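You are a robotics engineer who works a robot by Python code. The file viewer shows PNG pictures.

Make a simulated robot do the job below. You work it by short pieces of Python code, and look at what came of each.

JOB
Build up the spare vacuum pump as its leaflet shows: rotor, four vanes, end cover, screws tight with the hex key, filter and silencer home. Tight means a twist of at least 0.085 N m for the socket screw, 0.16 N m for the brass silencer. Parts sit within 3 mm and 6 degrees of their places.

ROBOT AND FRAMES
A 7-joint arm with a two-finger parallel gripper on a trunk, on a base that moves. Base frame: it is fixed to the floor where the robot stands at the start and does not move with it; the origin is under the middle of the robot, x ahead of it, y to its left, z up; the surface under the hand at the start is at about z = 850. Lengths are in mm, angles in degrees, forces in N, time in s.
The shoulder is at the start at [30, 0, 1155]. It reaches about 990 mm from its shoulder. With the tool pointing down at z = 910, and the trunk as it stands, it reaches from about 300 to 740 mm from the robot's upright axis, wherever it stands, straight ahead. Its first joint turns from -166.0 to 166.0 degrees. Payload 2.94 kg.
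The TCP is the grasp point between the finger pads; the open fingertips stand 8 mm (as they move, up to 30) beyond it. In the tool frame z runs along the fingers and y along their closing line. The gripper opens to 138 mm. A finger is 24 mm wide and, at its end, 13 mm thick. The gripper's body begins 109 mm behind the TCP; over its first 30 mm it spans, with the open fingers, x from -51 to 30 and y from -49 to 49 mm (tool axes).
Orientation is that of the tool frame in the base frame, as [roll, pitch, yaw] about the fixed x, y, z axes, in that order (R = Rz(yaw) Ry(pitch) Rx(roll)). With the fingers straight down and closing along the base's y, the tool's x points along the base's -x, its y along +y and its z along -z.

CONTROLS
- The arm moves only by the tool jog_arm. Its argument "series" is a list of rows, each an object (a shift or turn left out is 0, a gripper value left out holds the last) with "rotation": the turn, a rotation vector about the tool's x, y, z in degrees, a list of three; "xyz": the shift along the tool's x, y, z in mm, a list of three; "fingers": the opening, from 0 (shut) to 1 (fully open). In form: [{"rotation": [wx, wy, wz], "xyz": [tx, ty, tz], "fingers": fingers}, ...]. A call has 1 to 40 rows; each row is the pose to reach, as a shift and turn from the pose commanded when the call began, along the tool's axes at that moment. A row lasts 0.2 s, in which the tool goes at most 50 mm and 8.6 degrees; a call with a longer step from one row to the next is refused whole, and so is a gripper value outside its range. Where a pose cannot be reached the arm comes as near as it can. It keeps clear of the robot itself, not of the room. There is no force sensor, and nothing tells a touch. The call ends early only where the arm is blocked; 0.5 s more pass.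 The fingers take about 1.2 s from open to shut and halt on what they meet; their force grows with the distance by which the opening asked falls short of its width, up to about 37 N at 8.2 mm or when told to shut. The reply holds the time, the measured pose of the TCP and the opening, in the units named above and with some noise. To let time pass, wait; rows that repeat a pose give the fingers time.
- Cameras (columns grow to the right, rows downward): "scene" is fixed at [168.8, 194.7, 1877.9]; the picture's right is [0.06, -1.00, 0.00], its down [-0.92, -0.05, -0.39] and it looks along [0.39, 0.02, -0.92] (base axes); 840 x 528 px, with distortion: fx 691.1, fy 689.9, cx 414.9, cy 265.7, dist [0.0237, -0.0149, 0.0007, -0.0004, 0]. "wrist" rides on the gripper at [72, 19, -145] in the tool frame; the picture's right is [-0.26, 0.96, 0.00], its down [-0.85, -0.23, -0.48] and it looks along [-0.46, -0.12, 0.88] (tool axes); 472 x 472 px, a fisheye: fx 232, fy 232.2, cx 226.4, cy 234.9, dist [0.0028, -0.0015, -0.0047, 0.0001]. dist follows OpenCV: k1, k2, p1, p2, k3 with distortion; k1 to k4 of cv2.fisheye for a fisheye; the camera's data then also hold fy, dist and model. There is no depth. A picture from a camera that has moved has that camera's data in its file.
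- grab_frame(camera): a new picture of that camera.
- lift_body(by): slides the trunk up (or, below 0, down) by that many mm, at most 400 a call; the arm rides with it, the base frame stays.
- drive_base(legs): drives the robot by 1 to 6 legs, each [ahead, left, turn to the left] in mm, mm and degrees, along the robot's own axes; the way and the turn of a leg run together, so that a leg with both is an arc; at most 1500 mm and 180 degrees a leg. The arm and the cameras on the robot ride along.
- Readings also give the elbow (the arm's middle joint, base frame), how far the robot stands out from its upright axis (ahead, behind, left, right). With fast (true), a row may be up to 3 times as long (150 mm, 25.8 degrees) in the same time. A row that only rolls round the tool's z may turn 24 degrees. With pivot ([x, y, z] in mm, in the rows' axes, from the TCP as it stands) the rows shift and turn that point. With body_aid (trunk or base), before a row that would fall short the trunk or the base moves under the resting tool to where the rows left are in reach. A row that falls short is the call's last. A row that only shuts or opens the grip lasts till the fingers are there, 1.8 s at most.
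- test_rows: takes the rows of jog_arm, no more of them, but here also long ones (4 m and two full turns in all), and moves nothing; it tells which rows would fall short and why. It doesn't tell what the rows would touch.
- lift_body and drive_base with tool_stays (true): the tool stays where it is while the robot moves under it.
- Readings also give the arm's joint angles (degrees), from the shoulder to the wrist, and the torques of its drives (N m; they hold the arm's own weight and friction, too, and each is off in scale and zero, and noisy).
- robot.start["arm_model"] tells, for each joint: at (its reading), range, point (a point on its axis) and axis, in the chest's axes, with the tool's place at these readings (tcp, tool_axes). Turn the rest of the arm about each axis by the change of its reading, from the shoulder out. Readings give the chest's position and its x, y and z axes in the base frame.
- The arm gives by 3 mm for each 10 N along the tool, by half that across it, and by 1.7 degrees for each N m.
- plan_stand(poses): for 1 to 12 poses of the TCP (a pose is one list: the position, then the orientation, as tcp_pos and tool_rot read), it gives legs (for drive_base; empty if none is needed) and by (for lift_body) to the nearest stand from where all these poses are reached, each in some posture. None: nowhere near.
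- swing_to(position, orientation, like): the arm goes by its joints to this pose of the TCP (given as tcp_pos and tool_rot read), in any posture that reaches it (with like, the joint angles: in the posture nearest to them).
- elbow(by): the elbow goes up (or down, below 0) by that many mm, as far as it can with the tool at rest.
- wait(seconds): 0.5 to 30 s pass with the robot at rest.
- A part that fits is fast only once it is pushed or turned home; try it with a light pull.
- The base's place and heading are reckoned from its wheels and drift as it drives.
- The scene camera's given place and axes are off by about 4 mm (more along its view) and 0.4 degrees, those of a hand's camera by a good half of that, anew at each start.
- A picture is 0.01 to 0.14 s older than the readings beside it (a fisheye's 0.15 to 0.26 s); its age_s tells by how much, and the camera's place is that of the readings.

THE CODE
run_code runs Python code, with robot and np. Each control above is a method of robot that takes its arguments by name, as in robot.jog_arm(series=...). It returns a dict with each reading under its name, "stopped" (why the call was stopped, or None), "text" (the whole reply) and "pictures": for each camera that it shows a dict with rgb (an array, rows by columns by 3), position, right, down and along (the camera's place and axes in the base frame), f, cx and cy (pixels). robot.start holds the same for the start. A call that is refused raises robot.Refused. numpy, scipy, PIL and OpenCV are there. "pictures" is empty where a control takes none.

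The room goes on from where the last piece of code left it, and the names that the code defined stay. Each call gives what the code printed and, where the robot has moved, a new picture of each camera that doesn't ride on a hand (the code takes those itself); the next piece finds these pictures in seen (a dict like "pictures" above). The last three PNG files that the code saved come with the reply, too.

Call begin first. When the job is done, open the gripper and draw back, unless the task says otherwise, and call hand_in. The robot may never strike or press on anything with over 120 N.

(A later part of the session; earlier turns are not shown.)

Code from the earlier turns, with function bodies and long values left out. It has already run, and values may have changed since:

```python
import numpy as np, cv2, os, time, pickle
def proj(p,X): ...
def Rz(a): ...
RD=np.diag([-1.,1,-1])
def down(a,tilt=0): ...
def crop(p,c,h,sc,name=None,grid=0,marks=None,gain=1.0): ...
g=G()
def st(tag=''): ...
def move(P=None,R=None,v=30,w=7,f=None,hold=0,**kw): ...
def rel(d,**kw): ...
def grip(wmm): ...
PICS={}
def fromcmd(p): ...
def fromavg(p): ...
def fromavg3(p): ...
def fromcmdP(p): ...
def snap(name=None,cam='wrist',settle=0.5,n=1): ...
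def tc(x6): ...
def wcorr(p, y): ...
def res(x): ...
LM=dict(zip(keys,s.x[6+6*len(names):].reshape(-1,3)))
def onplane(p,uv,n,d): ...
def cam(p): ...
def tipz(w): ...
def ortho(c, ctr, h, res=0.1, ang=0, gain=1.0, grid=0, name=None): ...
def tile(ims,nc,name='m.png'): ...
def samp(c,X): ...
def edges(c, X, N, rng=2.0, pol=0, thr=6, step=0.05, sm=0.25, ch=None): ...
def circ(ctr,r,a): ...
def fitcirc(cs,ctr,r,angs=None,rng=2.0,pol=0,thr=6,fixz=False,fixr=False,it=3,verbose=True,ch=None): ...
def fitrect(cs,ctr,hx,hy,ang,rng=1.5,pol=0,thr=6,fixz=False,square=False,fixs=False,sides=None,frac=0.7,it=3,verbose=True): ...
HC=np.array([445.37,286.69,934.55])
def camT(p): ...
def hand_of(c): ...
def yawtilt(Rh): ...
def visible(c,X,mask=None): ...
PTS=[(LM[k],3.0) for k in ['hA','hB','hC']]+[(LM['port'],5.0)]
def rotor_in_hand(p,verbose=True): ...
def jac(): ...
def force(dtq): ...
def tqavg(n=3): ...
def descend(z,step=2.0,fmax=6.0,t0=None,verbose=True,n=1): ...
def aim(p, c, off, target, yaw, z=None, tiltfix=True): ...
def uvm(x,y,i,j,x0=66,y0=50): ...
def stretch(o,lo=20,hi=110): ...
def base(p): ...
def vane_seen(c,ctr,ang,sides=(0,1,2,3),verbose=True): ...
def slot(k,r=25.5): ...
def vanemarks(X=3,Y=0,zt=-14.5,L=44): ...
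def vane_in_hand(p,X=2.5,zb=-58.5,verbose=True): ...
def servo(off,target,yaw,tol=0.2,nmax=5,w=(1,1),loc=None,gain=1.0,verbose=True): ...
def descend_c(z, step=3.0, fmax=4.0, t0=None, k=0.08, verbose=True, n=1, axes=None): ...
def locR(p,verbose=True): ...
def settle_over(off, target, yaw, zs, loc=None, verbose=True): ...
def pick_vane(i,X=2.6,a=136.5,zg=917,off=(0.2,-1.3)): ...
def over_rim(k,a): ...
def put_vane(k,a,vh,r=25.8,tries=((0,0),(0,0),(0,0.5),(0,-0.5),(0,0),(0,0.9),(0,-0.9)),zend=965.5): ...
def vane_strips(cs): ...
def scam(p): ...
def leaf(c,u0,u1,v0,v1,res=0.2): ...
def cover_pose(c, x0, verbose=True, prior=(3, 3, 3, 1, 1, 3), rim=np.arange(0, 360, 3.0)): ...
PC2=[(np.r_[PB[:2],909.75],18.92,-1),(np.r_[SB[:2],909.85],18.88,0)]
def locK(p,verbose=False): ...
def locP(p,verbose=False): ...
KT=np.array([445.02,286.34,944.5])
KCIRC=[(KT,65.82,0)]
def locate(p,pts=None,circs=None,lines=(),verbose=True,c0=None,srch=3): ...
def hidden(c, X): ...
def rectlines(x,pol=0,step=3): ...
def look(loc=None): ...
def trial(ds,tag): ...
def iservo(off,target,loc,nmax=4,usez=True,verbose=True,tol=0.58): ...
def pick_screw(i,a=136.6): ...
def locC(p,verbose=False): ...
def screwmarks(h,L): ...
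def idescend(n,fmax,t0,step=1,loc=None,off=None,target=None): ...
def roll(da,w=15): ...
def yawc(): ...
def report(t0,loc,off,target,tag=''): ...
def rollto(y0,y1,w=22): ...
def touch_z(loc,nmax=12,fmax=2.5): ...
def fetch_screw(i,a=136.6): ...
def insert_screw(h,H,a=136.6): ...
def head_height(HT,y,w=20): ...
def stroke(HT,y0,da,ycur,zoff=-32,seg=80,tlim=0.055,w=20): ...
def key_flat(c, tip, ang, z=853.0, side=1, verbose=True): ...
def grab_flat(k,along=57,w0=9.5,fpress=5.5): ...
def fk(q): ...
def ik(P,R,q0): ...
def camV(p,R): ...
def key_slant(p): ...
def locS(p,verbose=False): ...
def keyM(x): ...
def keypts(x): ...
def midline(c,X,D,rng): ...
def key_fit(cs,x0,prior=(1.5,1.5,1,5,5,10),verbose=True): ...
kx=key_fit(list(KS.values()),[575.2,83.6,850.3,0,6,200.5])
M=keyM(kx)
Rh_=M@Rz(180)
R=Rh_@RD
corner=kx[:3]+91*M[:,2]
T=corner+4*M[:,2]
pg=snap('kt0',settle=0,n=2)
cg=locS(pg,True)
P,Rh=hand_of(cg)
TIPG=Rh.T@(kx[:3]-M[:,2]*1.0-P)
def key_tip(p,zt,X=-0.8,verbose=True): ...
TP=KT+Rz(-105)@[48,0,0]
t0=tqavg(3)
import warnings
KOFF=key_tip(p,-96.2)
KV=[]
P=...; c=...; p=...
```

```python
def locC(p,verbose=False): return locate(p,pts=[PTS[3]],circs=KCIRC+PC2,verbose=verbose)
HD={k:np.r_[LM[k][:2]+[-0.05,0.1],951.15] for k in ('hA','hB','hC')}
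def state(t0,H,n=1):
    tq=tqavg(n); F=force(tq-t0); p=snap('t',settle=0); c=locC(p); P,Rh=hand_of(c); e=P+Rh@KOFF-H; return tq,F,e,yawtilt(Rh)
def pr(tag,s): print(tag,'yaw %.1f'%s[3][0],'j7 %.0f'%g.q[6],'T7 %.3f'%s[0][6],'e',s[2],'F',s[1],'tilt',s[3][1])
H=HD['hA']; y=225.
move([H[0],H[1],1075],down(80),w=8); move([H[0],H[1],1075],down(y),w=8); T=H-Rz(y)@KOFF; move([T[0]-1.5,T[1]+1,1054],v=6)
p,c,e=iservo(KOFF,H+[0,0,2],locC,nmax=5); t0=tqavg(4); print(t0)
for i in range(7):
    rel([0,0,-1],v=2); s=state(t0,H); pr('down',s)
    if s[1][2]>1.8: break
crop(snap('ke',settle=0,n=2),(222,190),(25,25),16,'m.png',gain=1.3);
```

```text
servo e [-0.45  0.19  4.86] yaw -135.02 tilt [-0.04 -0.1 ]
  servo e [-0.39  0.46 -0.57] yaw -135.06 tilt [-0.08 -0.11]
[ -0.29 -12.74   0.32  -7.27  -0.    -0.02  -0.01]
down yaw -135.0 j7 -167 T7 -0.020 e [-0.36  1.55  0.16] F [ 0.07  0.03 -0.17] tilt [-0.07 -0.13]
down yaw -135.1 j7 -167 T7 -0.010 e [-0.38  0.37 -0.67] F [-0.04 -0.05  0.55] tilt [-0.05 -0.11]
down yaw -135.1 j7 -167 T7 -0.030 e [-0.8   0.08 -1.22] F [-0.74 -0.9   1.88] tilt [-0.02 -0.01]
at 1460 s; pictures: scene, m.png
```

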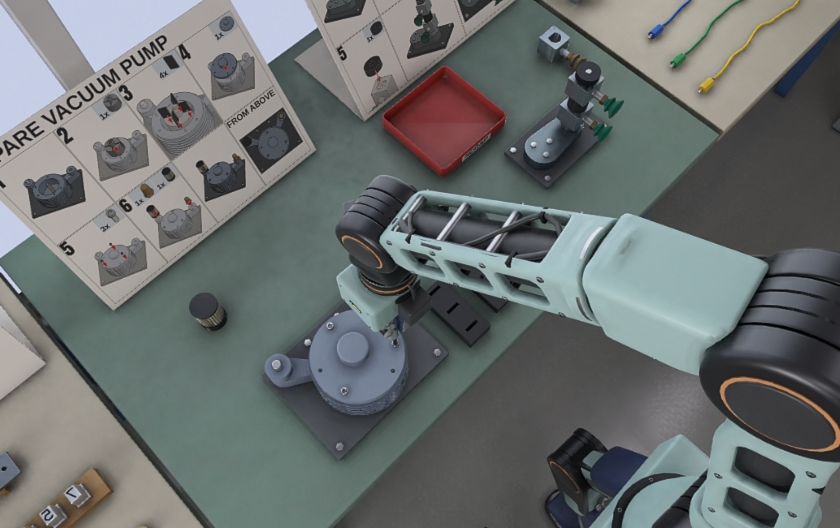

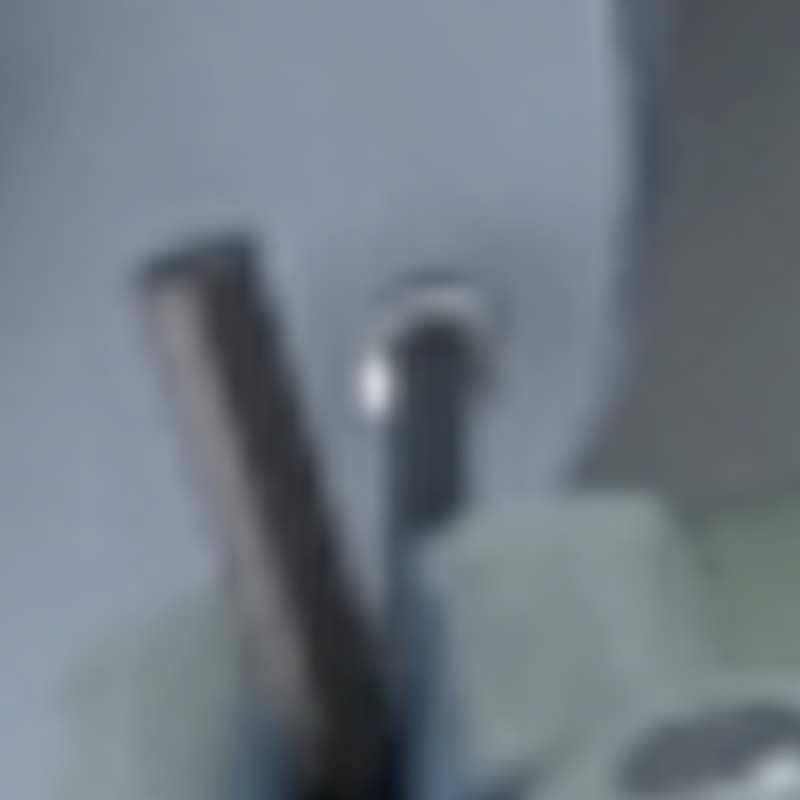

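```python
def adjust(F,push=(2.0,5.0),lat=1.6):
    d=np.r_[np.where(np.abs(F[:2])>lat,np.sign(F[:2]),0),-1.0*(F[2]<push[0])+1.0*(F[2]>push[1])]
    if d.any(): rel(d,v=2)
    return d
adjust(s[1])
for i in range(12):
    roll(-6); y-=6; s=state(t0,H); pr('turn',s); d=adjust(s[1])
    if s[2][2]<-2.8: break
```

```text
turn yaw -140.9 j7 -162 T7 -0.010 e [-1.01 -0.12 -1.68] F [-0.74 -0.14  2.52] tilt [ 0.18 -0.02]
turn yaw -146.8 j7 -156 T7 -0.040 e [-1.09 -0.08 -1.95] F [-1.82 -0.14  2.47] tilt [ 0.4  -0.07]
turn yaw -152.9 j7 -150 T7 0.050 e [-1.03  0.03 -2.07] F [-0.57  0.05  0.26] tilt [ 0.15 -0.09]
turn yaw -158.9 j7 -144 T7 -0.020 e [-0.98  0.15 -2.61] F [ 0.04 -0.08  2.69] tilt [ 0.15 -0.17]
turn yaw -164.8 j7 -138 T7 0.010 e [-0.9   0.39 -3.1 ] F [ 0.08 -1.33  2.56] tilt [ 0.22 -0.02]
at 1466 s; pictures: scene
```

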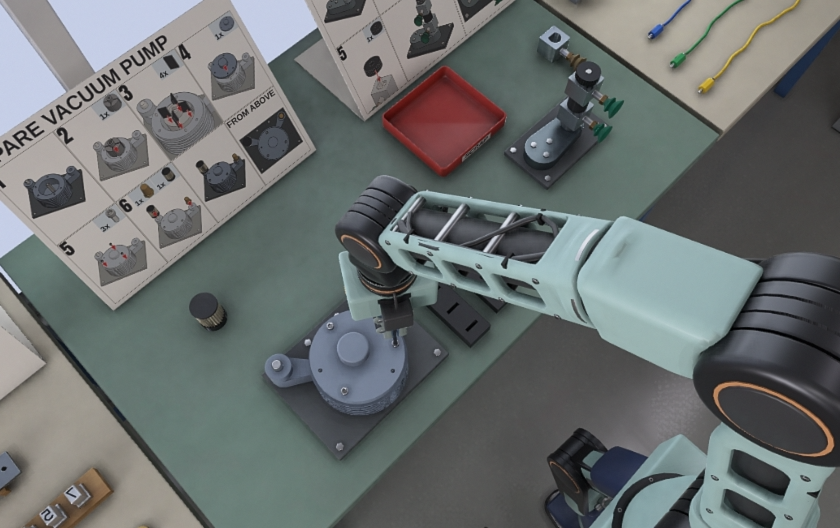

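```python
def short_arm(p,verbose=True):
    c=camT(p); yy=np.array([-1.,0,1]); E,ok,m=edges(c,np.c_[-32.5+0*yy,yy,-4.5+0*yy],np.tile([-1.,0,0],(3,1)),3,0,4)
    xs=np.arange(-30,-16,2.); X=np.c_[xs,0*xs,-4.5+0*xs]; E2,ok2=midline(dict(c,w=50),X,np.tile([1.,0,0],(len(xs),1)),2)
    if verbose: print('short arm end',E[:,0],'y',E2[:,1])
short_arm(PICS['kt2']); short_arm(PICS['ke']); pe=snap('ke2',settle=0,n=2); short_arm(pe)
for i in range(3):
    rel([0,0,-1],v=2); s=state(t0,H); pr('down',s)
    if s[1][2]>5: break
pe2=snap('ke3',settle=0,n=2); short_arm(pe2)
tile([crop(q,(222,190),(25,25),12,gain=1.3,marks=proj(camT(q),KOFF)) for q in (PICS['kt2'],pe,pe2)],3)
```

```text
short arm end [-34.15 -34.1  -34.2 ] y [-0.2  -0.2  -0.37 -0.22 -0.22 -0.35 -0.27]
short arm end [-34.15 -34.25 -34.25] y [0.64 0.64 0.57 0.62 0.57 0.52 0.62]
short arm end [-34.15 -34.2  -34.2 ] y [-0.22 -0.3  -0.35 -0.32 -0.35 -0.35 -0.25]
down yaw -164.7 j7 -138 T7 -0.020 e [-0.95  0.33 -3.22] F [ 0.04 -1.02  3.24] tilt [ 0.13 -0.14]
down yaw -164.8 j7 -138 T7 -0.030 e [-0.93  0.43 -4.35] F [ 0.1  -2.    3.41] tilt [0.15 0.  ]
down yaw -164.8 j7 -138 T7 0.000 e [-0.89  0.45 -4.26] F [-0.04 -2.56  8.2 ] tilt [0.19 0.01]
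short arm end [-34.15 -34.2  -34.25] y [-0.22 -0.27 -0.35 -0.32 -0.3  -0.32 -0.3 ]
at 1470 s; pictures: scene, m.png
```

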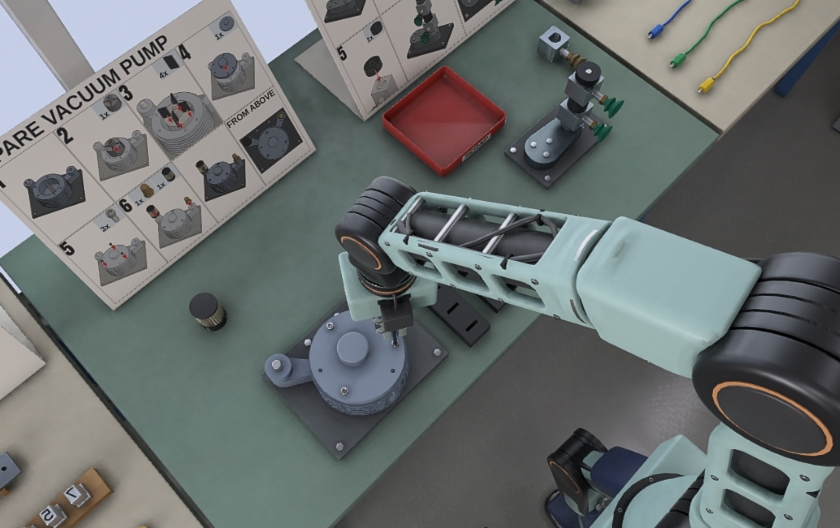

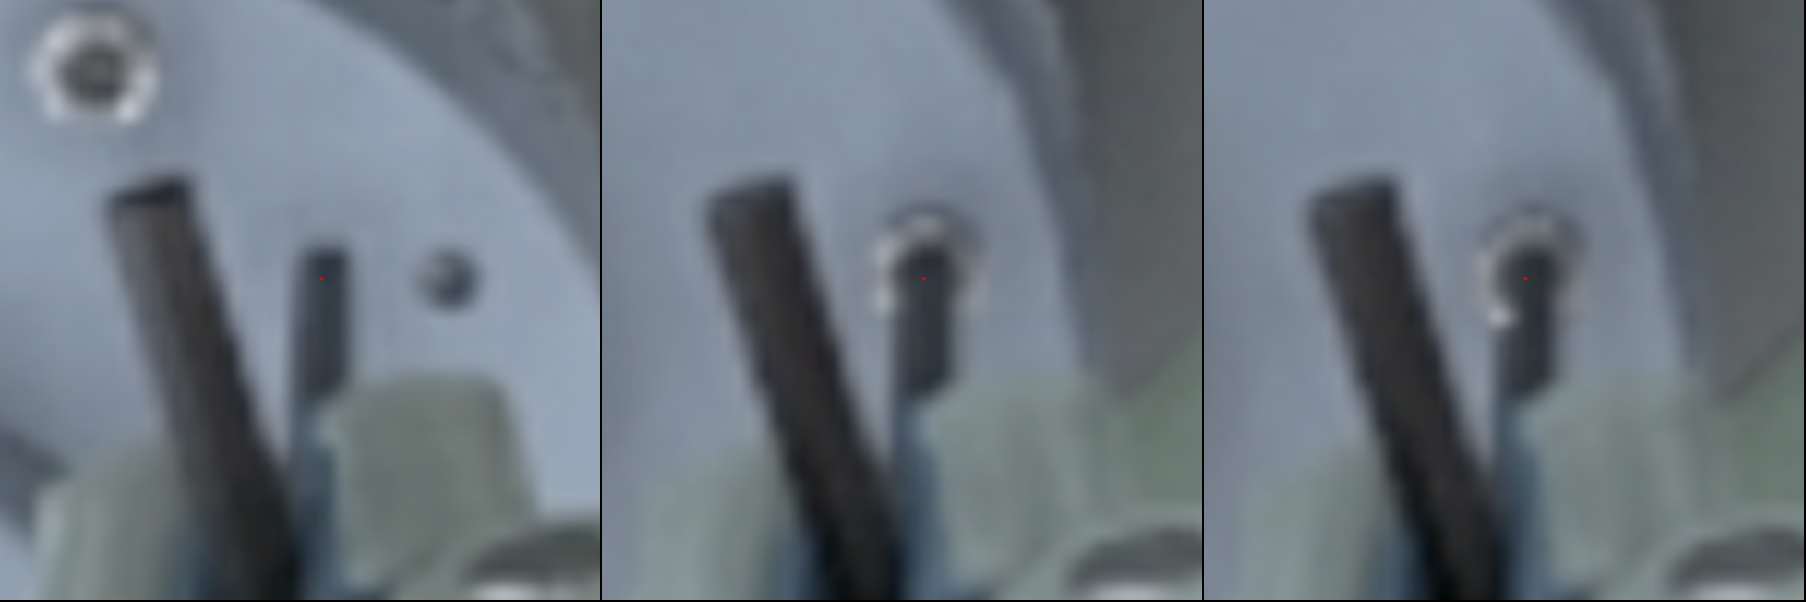

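```python
KOFF=np.array([-0.95,-0.15,-96.2])
def turn(da,off):
    o=RD@off; Rn=Rz(da)@g.Rc; move(g.Pc+(g.Rc-Rn)@o,Rn,w=8)
rel([0,-1,1]); Z7=-0.012
for i in range(30):
    turn(-10,KOFF); y-=10; s=state(t0,H,n=2); pr('turn',s)
    if s[0][6]-Z7>0.045:
        t7=tqavg(8)[6]-Z7; print('T7',t7)
        if t7>0.03: break
    if g.q[6]>155: break
    adjust(s[1],push=(2.0,6.0),lat=2.0)
```

```text
turn yaw -174.9 j7 -128 T7 -0.005 e [ 0.03  0.09 -4.19] F [0.06 0.16 2.71] tilt [ 0.08 -0.15]
turn yaw 175.1 j7 -119 T7 -0.015 e [ 0.03 -0.09 -4.  ] F [-0.02  0.32  2.96] tilt [-0.05 -0.24]
turn yaw 165.2 j7 -109 T7 -0.040 e [ 0.11 -0.04 -4.24] F [-0.15  0.57  3.04] tilt [-0.09 -0.34]
turn yaw 155.2 j7 -100 T7 -0.015 e [ 0.13 -0.02 -4.32] F [ 0.09 -0.14  5.18] tilt [ 0.01 -0.19]
turn yaw 145.3 j7 -90 T7 -0.020 e [ 0.12 -0.06 -4.23] F [ 0.3  -0.13  5.48] tilt [-0.17 -0.23]
turn yaw 135.1 j7 -80 T7 -0.005 e [ 0.15 -0.05 -4.31] F [-0.1   0.67  2.91] tilt [ 0.07 -0.27]
turn yaw 125.0 j7 -71 T7 -0.010 e [ 0.18 -0.04 -4.54] F [0.29 0.35 2.91] tilt [-0.14 -0.11]
turn yaw 114.9 j7 -61 T7 -0.020 e [ 0.12 -0.18 -4.37] F [0.1  0.38 2.8 ] tilt [-0.06 -0.17]
turn yaw 104.9 j7 -52 T7 -0.010 e [ 0.29 -0.   -4.67] F [-1.14  0.29  2.83] tilt [ 0.09 -0.29]
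turn yaw 95.2 j7 -42 T7 -0.025 e [ 0.28 -0.07 -4.44] F [0.1  0.11 3.15] tilt [ 0.29 -0.15]
turn yaw 85.1 j7 -32 T7 -0.015 e [ 0.29 -0.06 -4.6 ] F [-1.26  0.12  3.46] tilt [0.19 0.04]
turn yaw 75.0 j7 -23 T7 -0.015 e [ 0.28 -0.04 -4.83] F [-1.1   0.24  2.93] tilt [ 0.17 -0.14]
turn yaw 64.8 j7 -13 T7 -0.015 e [ 0.43 -0.56 -3.95] F [-0.71 -0.01  3.07] tilt [-0.02 -0.22]
turn yaw 55.0 j7 -4 T7 -0.010 e [ 0.13 -0.22 -4.58] F [-0.01 -1.08  3.6 ] tilt [ 0.05 -0.07]
turn yaw 45.0 j7 6 T7 -0.005 e [ 0.42 -0.41 -4.31] F [-1.68  0.34  3.69] tilt [ 0.27 -0.02]
turn yaw 34.9 j7 15 T7 0.000 e [ 0.35 -0.52 -4.12] F [-1.   -0.17  3.58] tilt [ 0.42 -0.08]
turn yaw 24.9 j7 25 T7 -0.015 e [ 0.14 -0.47 -4.48] F [-0.8  -0.11  3.5 ] tilt [-0.   -0.16]
turn yaw 14.9 j7 34 T7 0.000 e [ 0.11 -0.64 -4.28] F [-1.74  0.22  3.58] tilt [ 0.44 -0.15]
turn yaw 5.0 j7 44 T7 -0.005 e [-0.   -0.5  -4.42] F [-1.64 -0.04  3.75] tilt [ 0.36 -0.18]
turn yaw -5.2 j7 54 T7 0.000 e [ 0.04 -0.38 -4.55] F [-1.65  0.06  3.77] tilt [ 0.3  -0.25]
turn yaw -15.0 j7 64 T7 -0.005 e [-0.   -0.31 -4.69] F [-2.16  0.06  3.99] tilt [ 0.03 -0.14]
turn yaw -25.1 j7 74 T7 0.000 e [ 0.05 -0.32 -4.81] F [0.02 0.01 3.9 ] tilt [-0.12 -0.2 ]
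turn yaw -35.2 j7 83 T7 -0.005 e [ 0.02 -0.34 -4.7 ] F [-0.51  0.18  3.85] tilt [-0.02 -0.05]
turn yaw -45.1 j7 93 T7 0.000 e [-0.06 -0.41 -4.71] F [-0.69  0.27  3.92] tilt [-0.02 -0.21]
turn yaw -54.9 j7 101 T7 0.010 e [-0.1  -0.35 -4.56] F [-0.56  0.03  4.01] tilt [ 0.04 -0.19]
turn yaw -65.0 j7 111 T7 0.005 e [-0.11 -0.35 -4.69] F [-0.52 -0.06  4.07] tilt [ 0.07 -0.32]
turn yaw -74.8 j7 120 T7 0.070 e [-0.19 -0.29 -4.69] F [-0.06 -0.07  4.31] tilt [-0.11 -0.36]
T7 0.03825
at 1521 s; pictures: scene
```

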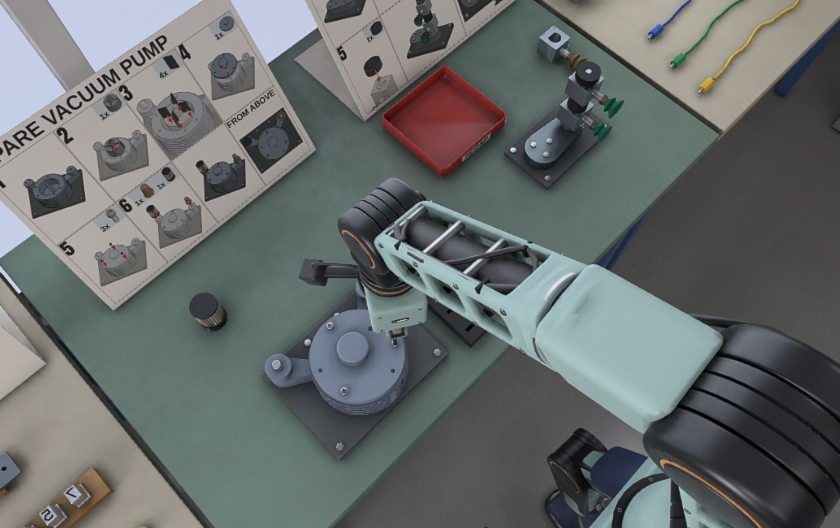

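```python
for i in range(14):
    turn(-3,KOFF); y-=3; s=state(t0,H,n=8); t7=s[0][6]-Z7; pr('T %.3f'%t7,s)
    if t7>0.135 or g.q[6]>163: break
    adjust(s[1],push=(2.0,6.0),lat=2.0)
```

```text
T 0.028 yaw -77.9 j7 123 T7 0.016 e [-0.12 -0.2  -4.65] F [-0.07  0.14  4.28] tilt [-0.1  -0.37]
T 0.053 yaw -80.8 j7 126 T7 0.041 e [-0.09 -0.18 -4.74] F [0.11 0.2  4.3 ] tilt [-0.22 -0.4 ]
T 0.059 yaw -83.8 j7 129 T7 0.048 e [-0.08 -0.15 -4.66] F [-0.04  0.44  4.41] tilt [-0.24 -0.38]
T 0.039 yaw -87.1 j7 132 T7 0.027 e [-0.02 -0.21 -4.66] F [-0.05  2.05  4.17] tilt [-0.03 -0.49]
T 0.051 yaw -89.9 j7 134 T7 0.039 e [-0.03 -0.19 -4.67] F [-0.21  0.4   4.49] tilt [-0.1  -0.17]
T 0.061 yaw -92.9 j7 138 T7 0.049 e [-0.11 -0.18 -4.64] F [1.15 0.7  4.35] tilt [-0.26 -0.22]
T 0.057 yaw -96.1 j7 140 T7 0.045 e [-0.04 -0.16 -4.53] F [0.35 0.1  4.69] tilt [ 0.03 -0.1 ]
T 0.071 yaw -98.9 j7 143 T7 0.059 e [ 0.01 -0.14 -4.68] F [ 0.   -1.15  5.15] tilt [-0.1   0.07]
T 0.080 yaw -101.8 j7 146 T7 0.068 e [ 0.11 -0.19 -4.64] F [0.09 0.22 4.93] tilt [-0.16  0.02]
T 0.076 yaw -105.0 j7 149 T7 0.064 e [ 0.1  -0.24 -4.57] F [-0.04  0.32  4.74] tilt [-0.06 -0.09]
T 0.101 yaw -107.9 j7 151 T7 0.089 e [-0.04 -0.25 -4.48] F [1.04 0.12 1.18] tilt [ 0.15 -0.1 ]
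T 0.106 yaw -110.8 j7 154 T7 0.094 e [-0.17 -0.15 -4.45] F [ 1.67 -0.39  3.94] tilt [ 0.06 -0.05]
T 0.106 yaw -113.9 j7 157 T7 0.094 e [-0.12 -0.23 -4.48] F [ 1.57 -0.14  3.93] tilt [ 0.17 -0.08]
T 0.114 yaw -116.7 j7 159 T7 0.102 e [ 0.06 -0.21 -4.58] F [ 0.09 -0.25  6.64] tilt [ 0.04 -0.1 ]
at 1586 s; pictures: scene
```

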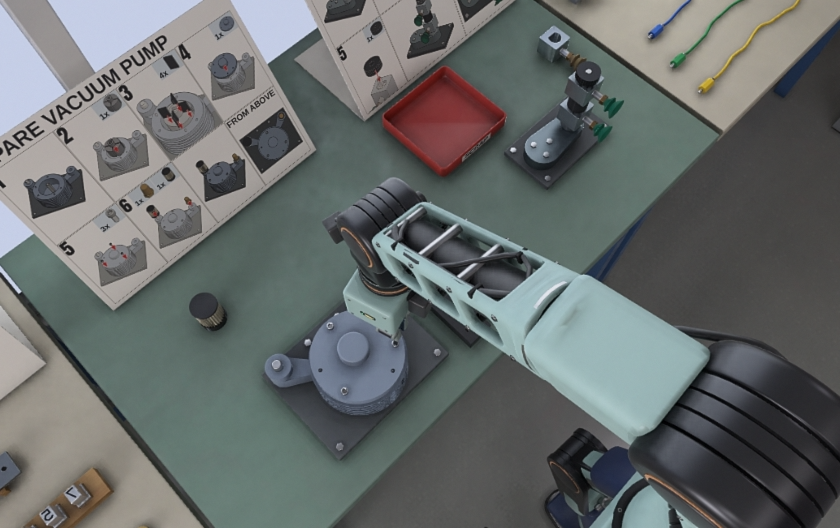

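```python
short_arm(snap('t',settle=0,n=2))
for i in range(3):
    turn(-3,KOFF); y-=3; s=state(t0,H,n=12); t7=s[0][6]-Z7; pr('T %.3f'%t7,s)
    if t7>0.14 or g.q[6]>166: break
    adjust(s[1],push=(2.0,6.0),lat=2.0)
pe=snap('ke4',settle=0,n=2); short_arm(pe); crop(pe,(222,190),(35,35),12,'m.png',gain=1.3);
```

```text
short arm end [-34.15 -34.1  -34.5 ] y [-1.56 -1.46 -1.31 -1.21 -1.11 -1.14 -0.99]
T 0.093 yaw -120.0 j7 162 T7 0.081 e [-0.04 -0.21 -4.46] F [ 0.5  -1.42  4.23] tilt [0.16 0.11]
T 0.123 yaw -122.7 j7 165 T7 0.111 e [-0.13 -0.18 -4.42] F [ 0.84 -1.77  4.09] tilt [-0.03  0.27]
T 0.115 yaw -126.1 j7 168 T7 0.103 e [-0.07 -0.01 -4.44] F [ 0.96 -1.71  3.98] tilt [0.01 0.34]
short arm end [-34.15 -34.15 -34.5 ] y [-0.54 -0.54 -1.41 -0.2  -0.15 -0.1  -1.01]
at 1607 s; pictures: scene, m.png
```

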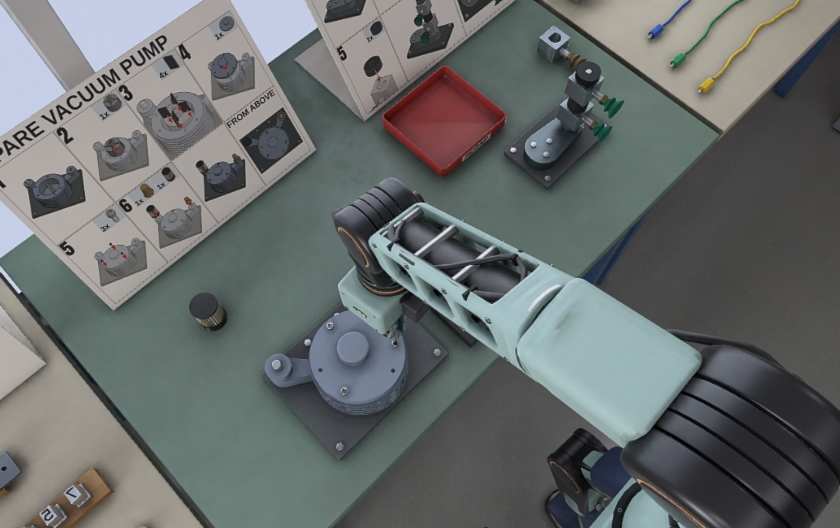

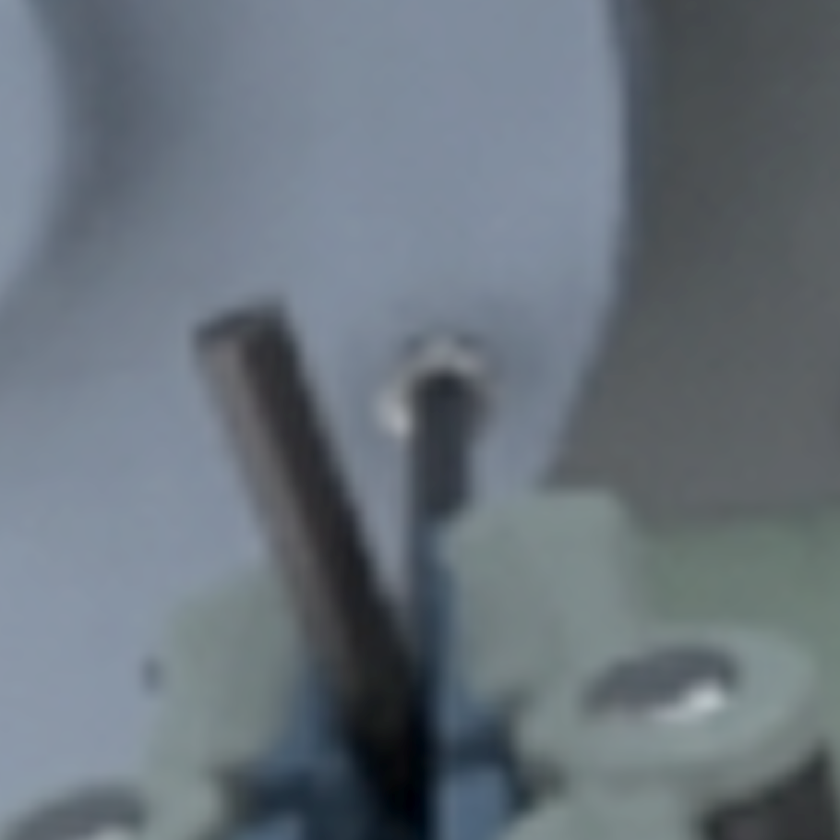

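```python
def disengage():
    global y
    for i in range(5):
        turn(2,KOFF); y+=2; t7=tqavg(4)[6]-Z7
        if t7<0.02: break
    print('unloaded',t7); t1=g.tq.copy()
    for i in range(3):
        rel([0,0,3],v=2); F=force(tqavg(1)-t0); print('lift F',F); assert F[2]>-8
def goto_screw(H,y1):
    global y
    if np.linalg.norm(g.Pc[:2]-H[:2])>8: move([g.Pc[0],g.Pc[1],1072],v=10); move([H[0],H[1],1072],v=15)
    if abs(y1-y)>0.1: rollto(y,y1)
    y=y1; T=H-Rz(y)@KOFF; move([T[0]-1.5,T[1]+0.5,1052],v=6)
def engage(H,y1):
    global y,t0
    goto_screw(H,y1); p,c,e=iservo(KOFF,H+[0,0,2],locC,nmax=5,verbose=False); t0=tqavg(4); print('hover',e,'T7',t0[6])
    for i in range(8):
        rel([0,0,-1],v=2); s=state(t0,H); pr('down',s)
        if s[1][2]>2.0: break
        adjust(s[1],push=(-9,9))
    for i in range(16):
        if s[2][2]<-3.6 and s[1][2]>2: break
        turn(-5,KOFF); y-=5; s=state(t0,H); pr('seek',s); adjust(s[1],push=(3.2,6.5))
    return s[2][2]<-3.6
def drive(H,target=0.14,big_=15,j7max=160):
    global y
    t7=0
    while g.q[6]<j7max:
        fine=t7>0.028; da=(4 if t7>0.1 else 8) if fine else big_; da=min(da,max(3,j7max+3-g.q[6]))
        turn(-da,KOFF); y-=da; s=state(t0,H,n=8 if fine else 3); t7=s[0][6]-Z7
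        pr('T %.3f'%t7,s)
        if t7>=target:
            t7=(tqavg(12)[6]-Z7); print('confirm %.3f'%t7)
            if t7>=target-0.008: return t7
        if s[2][2]>-3.0: print('key rising'); return t7
        adjust(s[1],push=(2.5,7.0),lat=2.0)
    return t7
disengage(); H=HD['hB']; ok=engage(H,220.); print(ok)
if ok: t7=drive(H,big_=20)
```

```text
unloaded 0.006999999999999999
lift F [ 0.33 -0.02 -0.64]
lift F [-0.24  0.09  1.82]
lift F [-0.27  0.11  1.82]
hover [-0.21  0.2   0.1 ] T7 -0.0075
down yaw -140.1 j7 -152 T7 -0.010 e [-0.27  0.24  0.64] F [ 0.08 -0.05 -0.32] tilt [0.09 0.01]
down yaw -140.1 j7 -152 T7 -0.050 e [-0.18  1.19 -0.5 ] F [ 0.25 -0.19 -0.05] tilt [ 0.07 -0.01]
down yaw -140.1 j7 -152 T7 -0.030 e [-0.24  0.31 -1.27] F [ 0.26 -0.47  2.12] tilt [0.04 0.04]
seek yaw -144.7 j7 -147 T7 -0.040 e [-0.17  0.6  -1.03] F [-0.04 -1.47  0.46] tilt [0.07 0.22]
seek yaw -150.0 j7 -142 T7 -0.070 e [-0.25  0.34 -1.27] F [ 0.29 -0.08  0.14] tilt [0.05 0.22]
seek yaw -154.8 j7 -138 T7 -0.010 e [-0.15  0.13 -3.13] F [0.07 0.59 0.04] tilt [-0.07  0.09]
seek yaw -160.0 j7 -133 T7 -0.030 e [-0.16  0.01 -3.97] F [ 0.01  0.26 -0.04] tilt [-0.11  0.08]
seek yaw -165.1 j7 -128 T7 -0.040 e [-0.15  0.23 -4.1 ] F [ 0.41 -0.14  2.64] tilt [-0.14  0.09]
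True
T 0.002 yaw 175.1 j7 -109 T7 -0.010 e [-0.04  0.33 -3.94] F [-0.34 -1.95  7.52] tilt [-0.17 -0.  ]
T 0.015 yaw 155.2 j7 -89 T7 0.003 e [ 0.05  0.27 -4.16] F [ 0.27 -1.94  2.48] tilt [-0.32  0.31]
T 0.015 yaw 135.0 j7 -71 T7 0.003 e [ 0.14  0.04 -4.08] F [-0.44 -1.66  5.05] tilt [-0.12  0.06]
T 0.022 yaw 115.1 j7 -52 T7 0.010 e [-0.02 -0.12 -4.18] F [ 0.15 -2.04  5.38] tilt [-0.28  0.12]
T -0.001 yaw 95.2 j7 -33 T7 -0.013 e [ 0.07 -0.11 -4.56] F [-0.28 -0.5   5.4 ] tilt [-0.25 -0.01]
T -0.008 yaw 75.2 j7 -14 T7 -0.020 e [ 0.25 -0.34 -5.15] F [-0.11 -0.6   5.33] tilt [-0.16 -0.04]
T 0.005 yaw 54.9 j7 5 T7 -0.007 e [-0.25 -0.23 -4.65] F [-0.34 -1.33  8.03] tilt [-0.03  0.03]
T 0.005 yaw 35.0 j7 24 T7 -0.007 e [-0.16 -0.33 -4.66] F [-0.47 -0.22  3.79] tilt [ 0.12 -0.01]
T 0.009 yaw 14.9 j7 42 T7 -0.003 e [-0.05 -0.07 -4.85] F [-0.29 -1.5   3.66] tilt [ 0.18 -0.1 ]
T 0.009 yaw -5.0 j7 60 T7 -0.003 e [ 0.04 -0.27 -4.47] F [-0.28 -0.24  4.17] tilt [ 0.14 -0.06]
T 0.005 yaw -24.8 j7 78 T7 -0.007 e [-0.11 -0.34 -4.25] F [-2.07  0.02  4.81] tilt [ 0.27 -0.32]
T 0.002 yaw -44.8 j7 97 T7 -0.010 e [-0.05 -0.16 -5.2 ] F [-0.53  0.26  4.1 ] tilt [-0.08 -0.26]
T 0.005 yaw -65.2 j7 115 T7 -0.007 e [-0.27 -0.25 -5.33] F [1.5  0.34 4.1 ] tilt [-0.08  0.  ]
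T -0.001 yaw -84.8 j7 133 T7 -0.013 e [-0.35 -0.11 -4.93] F [-0.22  0.32  1.68] tilt [ 0.04 -0.15]
T -0.005 yaw -105.0 j7 151 T7 -0.017 e [-0.49  0.33 -4.93] F [0.07 0.3  4.42] tilt [-0.02 -0.25]
T 0.005 yaw -117.5 j7 162 T7 -0.007 e [-0.38  0.37 -4.84] F [0.08 1.37 4.22] tilt [-0.1  -0.28]
at 1692 s; pictures: scene
```

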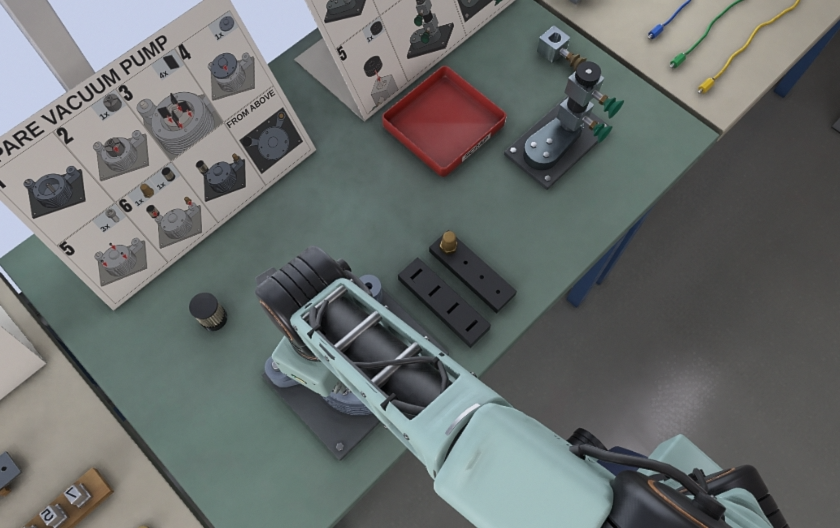

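```python
st(); print(g.r['elbow'])
disengage(); H=HD['hB']; H=H-[0,0,0.8]; ok=engage(H,y+241); print(ok)
if ok: t7=drive(H,big_=12)
st(); print(g.r['elbow'])
```

```text
t 1691.8 P [ 391.3  299.1 1042.5] rpy [-179.9, -0.3, 62.6] w 4.9 e [3.03 0.09 1.5 ] [ 0.31 -0.05  0.  ] q [-66.1  26.  -57.6 109.5  25.9  58.3 161.6] tq [ -0.17 -10.65  -3.47  -5.46  -0.08   0.32  -0.01] cz 1155.5 
[176.6, 64.1, 1473.2]
unloaded -0.010500000000000002
lift F [-0.32  1.13  0.76]
lift F [-0.58  0.11  1.4 ]
lift F [-0.42  0.22  1.36]
hover [-0.29  0.11 -0.41] T7 -0.015000000000000001
down yaw 125.3 j7 -62 T7 -0.020 e [-1.36 -0.05  0.34] F [-0.02  0.05  0.19] tilt [-0.12 -0.07]
down yaw 125.3 j7 -62 T7 -0.010 e [-1.03 -0.07 -0.6 ] F [ 0.53 -0.03  0.18] tilt [-0.2  -0.03]
down yaw 125.3 j7 -62 T7 0.020 e [-0.62 -0.11 -1.06] F [1.18 0.08 1.59] tilt [-0.3  -0.02]
down yaw 125.3 j7 -62 T7 0.040 e [-0.27 -0.17 -2.11] F [1.98 0.43 0.8 ] tilt [-0.36 -0.09]
down yaw 125.3 j7 -62 T7 -0.040 e [-0.13 -0.12 -3.69] F [ 0.04  0.24 -0.3 ] tilt [-0.08 -0.06]
down yaw 125.3 j7 -62 T7 0.000 e [-0.09 -0.04 -3.78] F [-0.11 -2.13  2.53] tilt [-0.1   0.18]
True
T 0.045 yaw 113.8 j7 -51 T7 0.033 e [-0.13 -0.02 -3.71] F [ 0.21 -1.11  3.49] tilt [-0.17 -0.08]
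T 0.018 yaw 105.7 j7 -44 T7 0.006 e [-0.36  0.02 -3.82] F [ 0.24 -0.6   0.32] tilt [0.02 0.1 ]
T 0.069 yaw 93.5 j7 -32 T7 0.057 e [-0.24  0.2  -4.14] F [ 0.25 -0.72  5.22] tilt [-0.03 -0.02]
T 0.043 yaw 85.9 j7 -25 T7 0.031 e [-0.1   0.18 -4.54] F [ 0.42 -0.87  5.22] tilt [-0.05 -0.03]
T 0.061 yaw 77.7 j7 -17 T7 0.049 e [-0.27  0.21 -4.37] F [-0.24 -0.47  5.49] tilt [-0.03 -0.12]
T 0.081 yaw 69.9 j7 -10 T7 0.069 e [-0.33  0.23 -4.64] F [ 0.38 -0.81  5.57] tilt [ 0.03 -0.18]
T 0.086 yaw 62.1 j7 -2 T7 0.074 e [-0.52  0.35 -4.51] F [ 0.11 -0.29  5.75] tilt [-0.01 -0.26]
T 0.115 yaw 53.7 j7 4 T7 0.103 e [-0.8   0.68 -4.05] F [ 0.29 -0.71  6.05] tilt [ 0.12 -0.32]
T 0.128 yaw 49.9 j7 8 T7 0.116 e [ 1.69  0.52 -6.75] F [-1.56 -1.1   6.3 ] tilt [ 0.41 -0.44]
T 0.131 yaw 45.8 j7 12 T7 0.119 e [-0.55  0.71 -4.03] F [0.24 0.59 5.74] tilt [ 0.11 -0.33]
T 0.137 yaw 42.0 j7 15 T7 0.125 e [-0.48  0.84 -4.21] F [0.37 0.52 5.84] tilt [ 0.21 -0.41]
T 0.153 yaw 37.8 j7 19 T7 0.141 e [-0.55  0.94 -4.16] F [-0.3  -0.67  5.85] tilt [ 0.41 -0.39]
confirm 0.103
T 0.166 yaw 33.8 j7 23 T7 0.154 e [-0.56  1.03 -4.15] F [-0.03 -0.15  5.52] tilt [ 0.45 -0.18]
confirm 0.114
T 0.165 yaw 30.0 j7 26 T7 0.153 e [-0.18  0.89 -4.46] F [-0.94  0.85  5.75] tilt [ 0.22 -0.55]
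confirm 0.148
 t 1792.5 P [ 393.6  299.7 1042.1] rpy [179.6, -0.1, -149.8] w 5.3 e [ 3.27 -0.82  1.1 ] [0.3  0.29 0.6 ] q [-44.1  18.6 -29.3 109.   11.4  55.   26.7] tq [  0.3  -11.19  -2.25  -5.58  -0.22   0.     0.11] cz 1155.6 
[232.0, 37.9, 1485.5]
at 1793 s; pictures: scene
```

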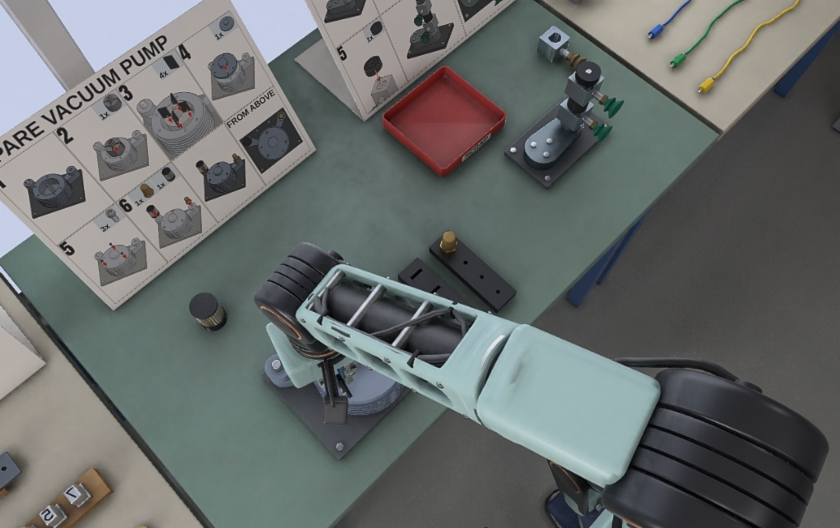

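```python
def disengage():
    global y
    for i in range(7):
        turn(2,KOFF); y+=2; t7=tqavg(4)[6]-Z7
        if t7<0.02: break
    print('unloaded',t7)
    for i in range(3):
        rel([0,0,3],v=2); F=force(tqavg(1)-t0); print('lift F',F); assert F[2]>-8
def check_key():
    global KOFF
    TP=KT+Rz(120)@[40,0,0]; move([g.Pc[0],g.Pc[1],1072],v=10); move([TP[0],TP[1],1072],v=15); p=snap('kc',settle=0.5,n=3); k=key_tip(p,-96.2); short_arm(p); print('w',g.w)
    return p,k
disengage(); p,k=check_key()
crop(p,(222,190),(35,35),12,'m.png',gain=1.3,marks=proj(camT(p),KOFF));
```

```text
unloaded -0.012999999999999998
lift F [ 0.01  1.03 -0.35]
lift F [-0.16 -0.03  1.44]
lift F [0.   0.04 1.11]
tip -0.5 -0.6 Y along [-0.68 -0.65 -0.65 -0.63 -0.57 -0.55 -0.49 -0.47] contrast [26. 26. 26.]
short arm end [-33.95 -33.95 -34.05] y [-0.54 -0.52 -0.5  -0.47 -0.4  -0.45 -0.35]
w 5.2
at 1810 s; pictures: scene, m.png
```

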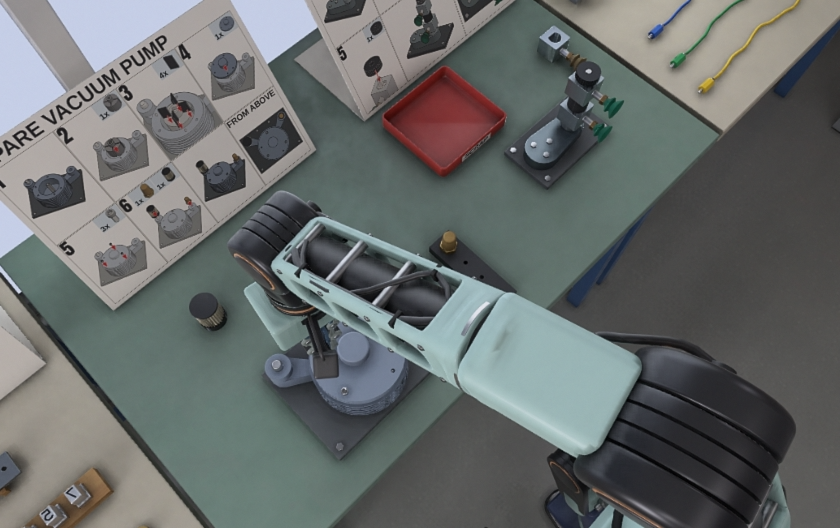

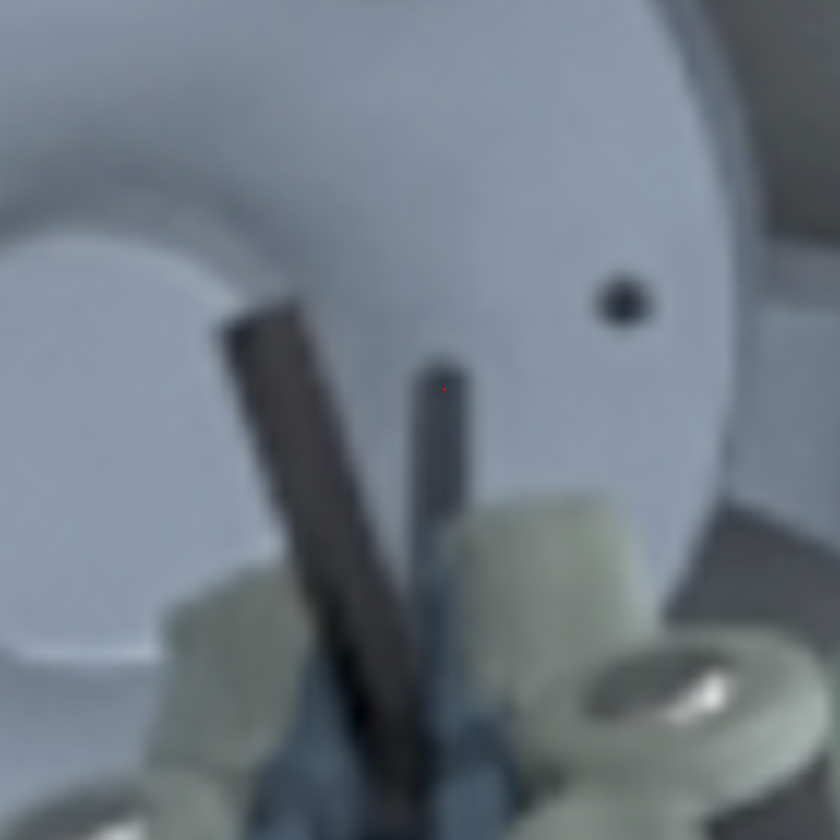

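```python
KOFF=np.array([-1.2,-0.15,-96.2])
def drive(H,target=0.145,big_=15,j7max=160):
    global y
    t7=0; prev=0
    while g.q[6]<j7max:
        fine=t7>0.028; da=(4 if t7>0.1 else 8) if fine else big_; da=min(da,max(3,j7max+3-g.q[6]))
        turn(-da,KOFF); y-=da; s=state(t0,H,n=8 if fine else 3); prev=t7; t7=s[0][6]-Z7
        pr('T %.3f'%t7,s)
        if (t7+prev)/2>=target-0.004 or t7>target+0.02: return t7
        if s[2][2]>-2.8: print('key rising'); return t7
        adjust(s[1],push=(2.5,7.0),lat=2.0)
    return t7
H=HD['hC']; ok=engage(H,205.); print(ok)
if ok: t7=drive(H,big_=22,j7max=150)
if ok and t7<0.13:
    disengage(); H=H-[0,0,0.7]; ok=engage(H,y+241); print(ok)
    if ok: t7=drive(H,big_=12)
st(); print(g.r['elbow'])
```

```text
hover [-0.42 -0.34  0.52] T7 -0.015
down yaw -155.1 j7 -146 T7 -0.040 e [-0.3  -0.25  1.54] F [ 0.08  0.17 -0.57] tilt [ 0.04 -0.09]
down yaw -155.2 j7 -146 T7 -0.010 e [-0.3  -0.22  0.55] F [ 0.07  0.27 -0.38] tilt [ 0.03 -0.13]
down yaw -155.2 j7 -146 T7 -0.030 e [-0.31 -0.2  -0.49] F [ 0.1   0.03 -0.02] tilt [ 0.05 -0.12]
down yaw -155.2 j7 -146 T7 0.000 e [-0.42 -0.18 -1.75] F [-0.19  0.22 -0.23] tilt [ 0.06 -0.14]
down yaw -155.2 j7 -146 T7 -0.040 e [-0.47 -0.32 -2.78] F [-0.09  0.95  0.24] tilt [ 0.16 -0.24]
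down yaw -155.1 j7 -146 T7 -0.040 e [-0.47 -0.35 -2.78] F [ 0.01  0.93 -0.01] tilt [ 0.15 -0.26]
down yaw -155.1 j7 -146 T7 -0.030 e [-0.52 -0.28 -4.06] F [0.   2.13 0.14] tilt [ 0.04 -0.32]
down yaw -155.2 j7 -145 T7 -0.030 e [-0.53 -0.19 -4.14] F [ 0.09 -0.42  2.95] tilt [ 0.04 -0.07]
True
T -0.011 yaw -176.9 j7 -125 T7 -0.023 e [-0.38  0.01 -3.99] F [-0.12  0.37  2.74] tilt [-0.05  0.24]
T 0.005 yaw 161.1 j7 -104 T7 -0.007 e [-0.43  0.23 -3.6 ] F [0.06 0.09 4.76] tilt [-0.23  0.14]
T 0.012 yaw 138.9 j7 -84 T7 0.000 e [-0.35  0.1  -3.67] F [0.97 0.37 2.76] tilt [0.04 0.19]
T 0.005 yaw 117.1 j7 -64 T7 -0.007 e [-0.24  0.08 -3.89] F [ 0.45 -0.93  3.43] tilt [-0.21  0.34]
T -0.015 yaw 95.0 j7 -44 T7 -0.027 e [-0.26  0.08 -4.07] F [ 0.19 -1.33  3.47] tilt [-0.16  0.28]
T -0.008 yaw 73.0 j7 -24 T7 -0.020 e [-0.3   0.09 -4.07] F [ 0.25 -1.6   2.94] tilt [0.1 0.2]
T 0.009 yaw 50.8 j7 -4 T7 -0.003 e [-0.18  0.08 -4.25] F [-0.49 -1.88  5.67] tilt [-0.07  0.25]
T -0.011 yaw 28.9 j7 16 T7 -0.023 e [-0.3   0.2  -4.26] F [ 1.59 -1.66  2.79] tilt [-0.12  0.36]
T -0.015 yaw 7.1 j7 35 T7 -0.027 e [-0.15 -0.08 -4.58] F [-0.02 -0.01  0.14] tilt [0.05 0.26]
T 0.002 yaw -15.0 j7 55 T7 -0.010 e [-0.13 -0.36 -4.53] F [-0.71 -0.12  4.83] tilt [ 0.24 -0.16]
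T 0.015 yaw -37.2 j7 75 T7 0.003 e [-0.07 -0.34 -4.65] F [-1.03 -1.3   4.5 ] tilt [0.2 0.1]
T -0.001 yaw -59.0 j7 94 T7 -0.013 e [-0.19 -0.44 -4.53] F [-0.79 -0.88  4.8 ] tilt [0.07 0.13]
T 0.022 yaw -80.8 j7 113 T7 0.010 e [-0.1  -0.37 -4.68] F [-0.64 -2.53  5.35] tilt [0.08 0.15]
T 0.039 yaw -102.9 j7 133 T7 0.027 e [-0.33 -0.31 -4.77] F [-0.44  0.15  2.85] tilt [-0.06 -0.1 ]
T 0.042 yaw -110.8 j7 140 T7 0.030 e [-0.35 -0.35 -4.94] F [-0.56  0.46  2.55] tilt [-0.06 -0.2 ]
T 0.048 yaw -118.8 j7 146 T7 0.036 e [-0.31 -0.29 -4.85] F [-0.37  0.72  2.51] tilt [-0.03 -0.22]
T 0.083 yaw -125.3 j7 152 T7 0.071 e [-0.17 -0.3  -5.04] F [-0.81  0.54  4.84] tilt [-0.15 -0.29]
unloaded -0.003000000000000001
lift F [-0.47  2.96 -1.72]
lift F [-0.58  0.55 -0.48]
lift F [-0.54  0.55 -0.35]
hover [0.45 0.18 0.57] T7 -0.0024999999999999996
down yaw 119.1 j7 -66 T7 0.000 e [0.57 0.14 1.44] F [ 0.05  0.08 -0.26] tilt [ 0.12 -0.04]
down yaw 119.1 j7 -66 T7 -0.010 e [0.55 0.11 0.24] F [ 0.04 -0.06 -0.33] tilt [ 0.12 -0.02]
down yaw 119.2 j7 -66 T7 0.000 e [ 0.42  0.05 -0.74] F [-0.19 -0.07 -0.02] tilt [0.13 0.01]
down yaw 119.2 j7 -66 T7 -0.050 e [-0.05 -0.03 -1.29] F [-0.92 -0.23  1.37] tilt [ 0.21 -0.01]
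down yaw 119.2 j7 -67 T7 -0.020 e [ 0.03 -0.   -1.28] F [-2.12 -0.16  2.91] tilt [ 0.4 -0.1]
seek yaw 114.7 j7 -62 T7 0.110 e [-0.05 -0.08 -2.  ] F [-1.31 -0.73  3.24] tilt [ 0.13 -0.09]
seek yaw 109.5 j7 -58 T7 0.130 e [-0.03 -0.12 -1.98] F [-2.63 -0.06  3.12] tilt [ 0.25 -0.14]
seek yaw 104.7 j7 -53 T7 0.140 e [-0.45 -0.34 -2.2 ] F [-0.21 -0.2   3.61] tilt [ 0.11 -0.29]
seek yaw 99.7 j7 -48 T7 0.150 e [-0.52 -0.25 -2.28] F [-0.37 -1.68  3.7 ] tilt [0.22 0.07]
seek yaw 94.5 j7 -43 T7 0.170 e [-0.75 -0.37 -2.21] F [0.34 0.08 3.75] tilt [-0.09 -0.24]
seek yaw 89.8 j7 -39 T7 0.170 e [-0.86 -0.35 -2.3 ] F [0.38 0.01 3.51] tilt [-0.13 -0.29]
seek yaw 84.6 j7 -35 T7 0.170 e [-1.09 -0.45 -2.2 ] F [0.65 1.55 3.5 ] tilt [-0.09 -0.28]
seek yaw 79.6 j7 -30 T7 0.230 e [-1.17 -0.4  -2.28] F [0.22 1.79 3.4 ] tilt [-0.16 -0.43]
seek yaw 74.6 j7 -26 T7 0.200 e [-1.29 -0.38 -2.27] F [ 0.22 -1.29  4.1 ] tilt [ 0.07 -0.1 ]
seek yaw 69.6 j7 -21 T7 0.230 e [-1.48 -0.26 -2.29] F [-1.11 -0.12  3.87] tilt [ 0.28 -0.15]
seek yaw 64.9 j7 -17 T7 0.190 e [-1.98  0.03 -2.3 ] F [-1.69  0.02  3.96] tilt [ 0.34 -0.21]
seek yaw 59.6 j7 -12 T7 0.220 e [-2.35  0.15 -2.4 ] F [-0.28 -0.17  3.8 ] tilt [ 0.25 -0.09]
seek yaw 54.9 j7 -8 T7 0.250 e [-2.5   0.39 -2.42] F [-1.15 -0.39  3.84] tilt [ 0.32 -0.26]
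seek yaw 49.7 j7 -3 T7 0.280 e [-2.37  0.58 -2.5 ] F [-1.9  -0.45  4.36] tilt [ 0.53 -0.19]
seek yaw 44.9 j7 2 T7 0.290 e [-2.8   0.86 -2.52] F [0.07 0.05 3.61] tilt [-0.19 -0.38]
seek yaw 39.9 j7 6 T7 0.280 e [-3.16  1.12 -2.43] F [-0.35  0.77  4.51] tilt [ 0.14 -0.4 ]
False
 t 1926.4 P [ 482.3  327.5 1044.1] rpy [179.6, 0.0, -140.0] w 6.1 e [ 3.05 -0.49  1.1 ] [0.31 0.26 0.7 ] q [-33.8  28.6 -29.9  94.8  16.3  60.8   6.1] tq [  0.22 -14.66  -3.1   -5.76  -0.12   0.1    0.28] cz 1155.9 
[267.7, 87.6, 1456.7]
at 1926 s; pictures: scene
```

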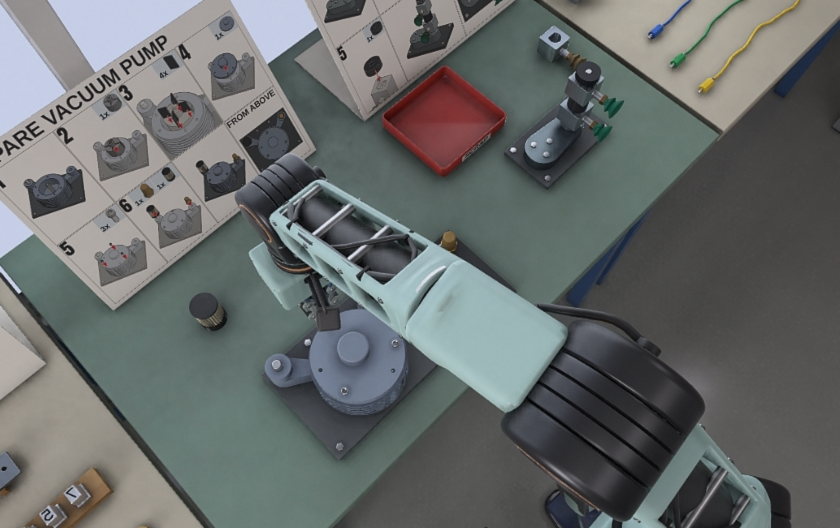

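```python
print(tqavg(6)[6]-Z7); disengage(); p,k=check_key()
crop(p,(222,190),(35,35),12,'m.png',gain=1.3,marks=proj(camT(p),KOFF));
```

```text
0.31533333333333335
unloaded 0.0095
lift F [-0.04  0.12  0.88]
lift F [-0.08 -0.07  0.62]
lift F [-0.01 -0.05  0.96]
tip 1.25 -0.82 Y along [-0.61 -0.82 -0.82 -0.69 -0.79 -0.87 -0.87 -0.82] contrast [32. 39. 43.]
short arm end [-34.4  -34.55 -34.45] y [-0.77 -0.69 -0.59 -0.87 -0.64  0.45  0.27]
w 5.1
at 1952 s; pictures: scene, m.png
```

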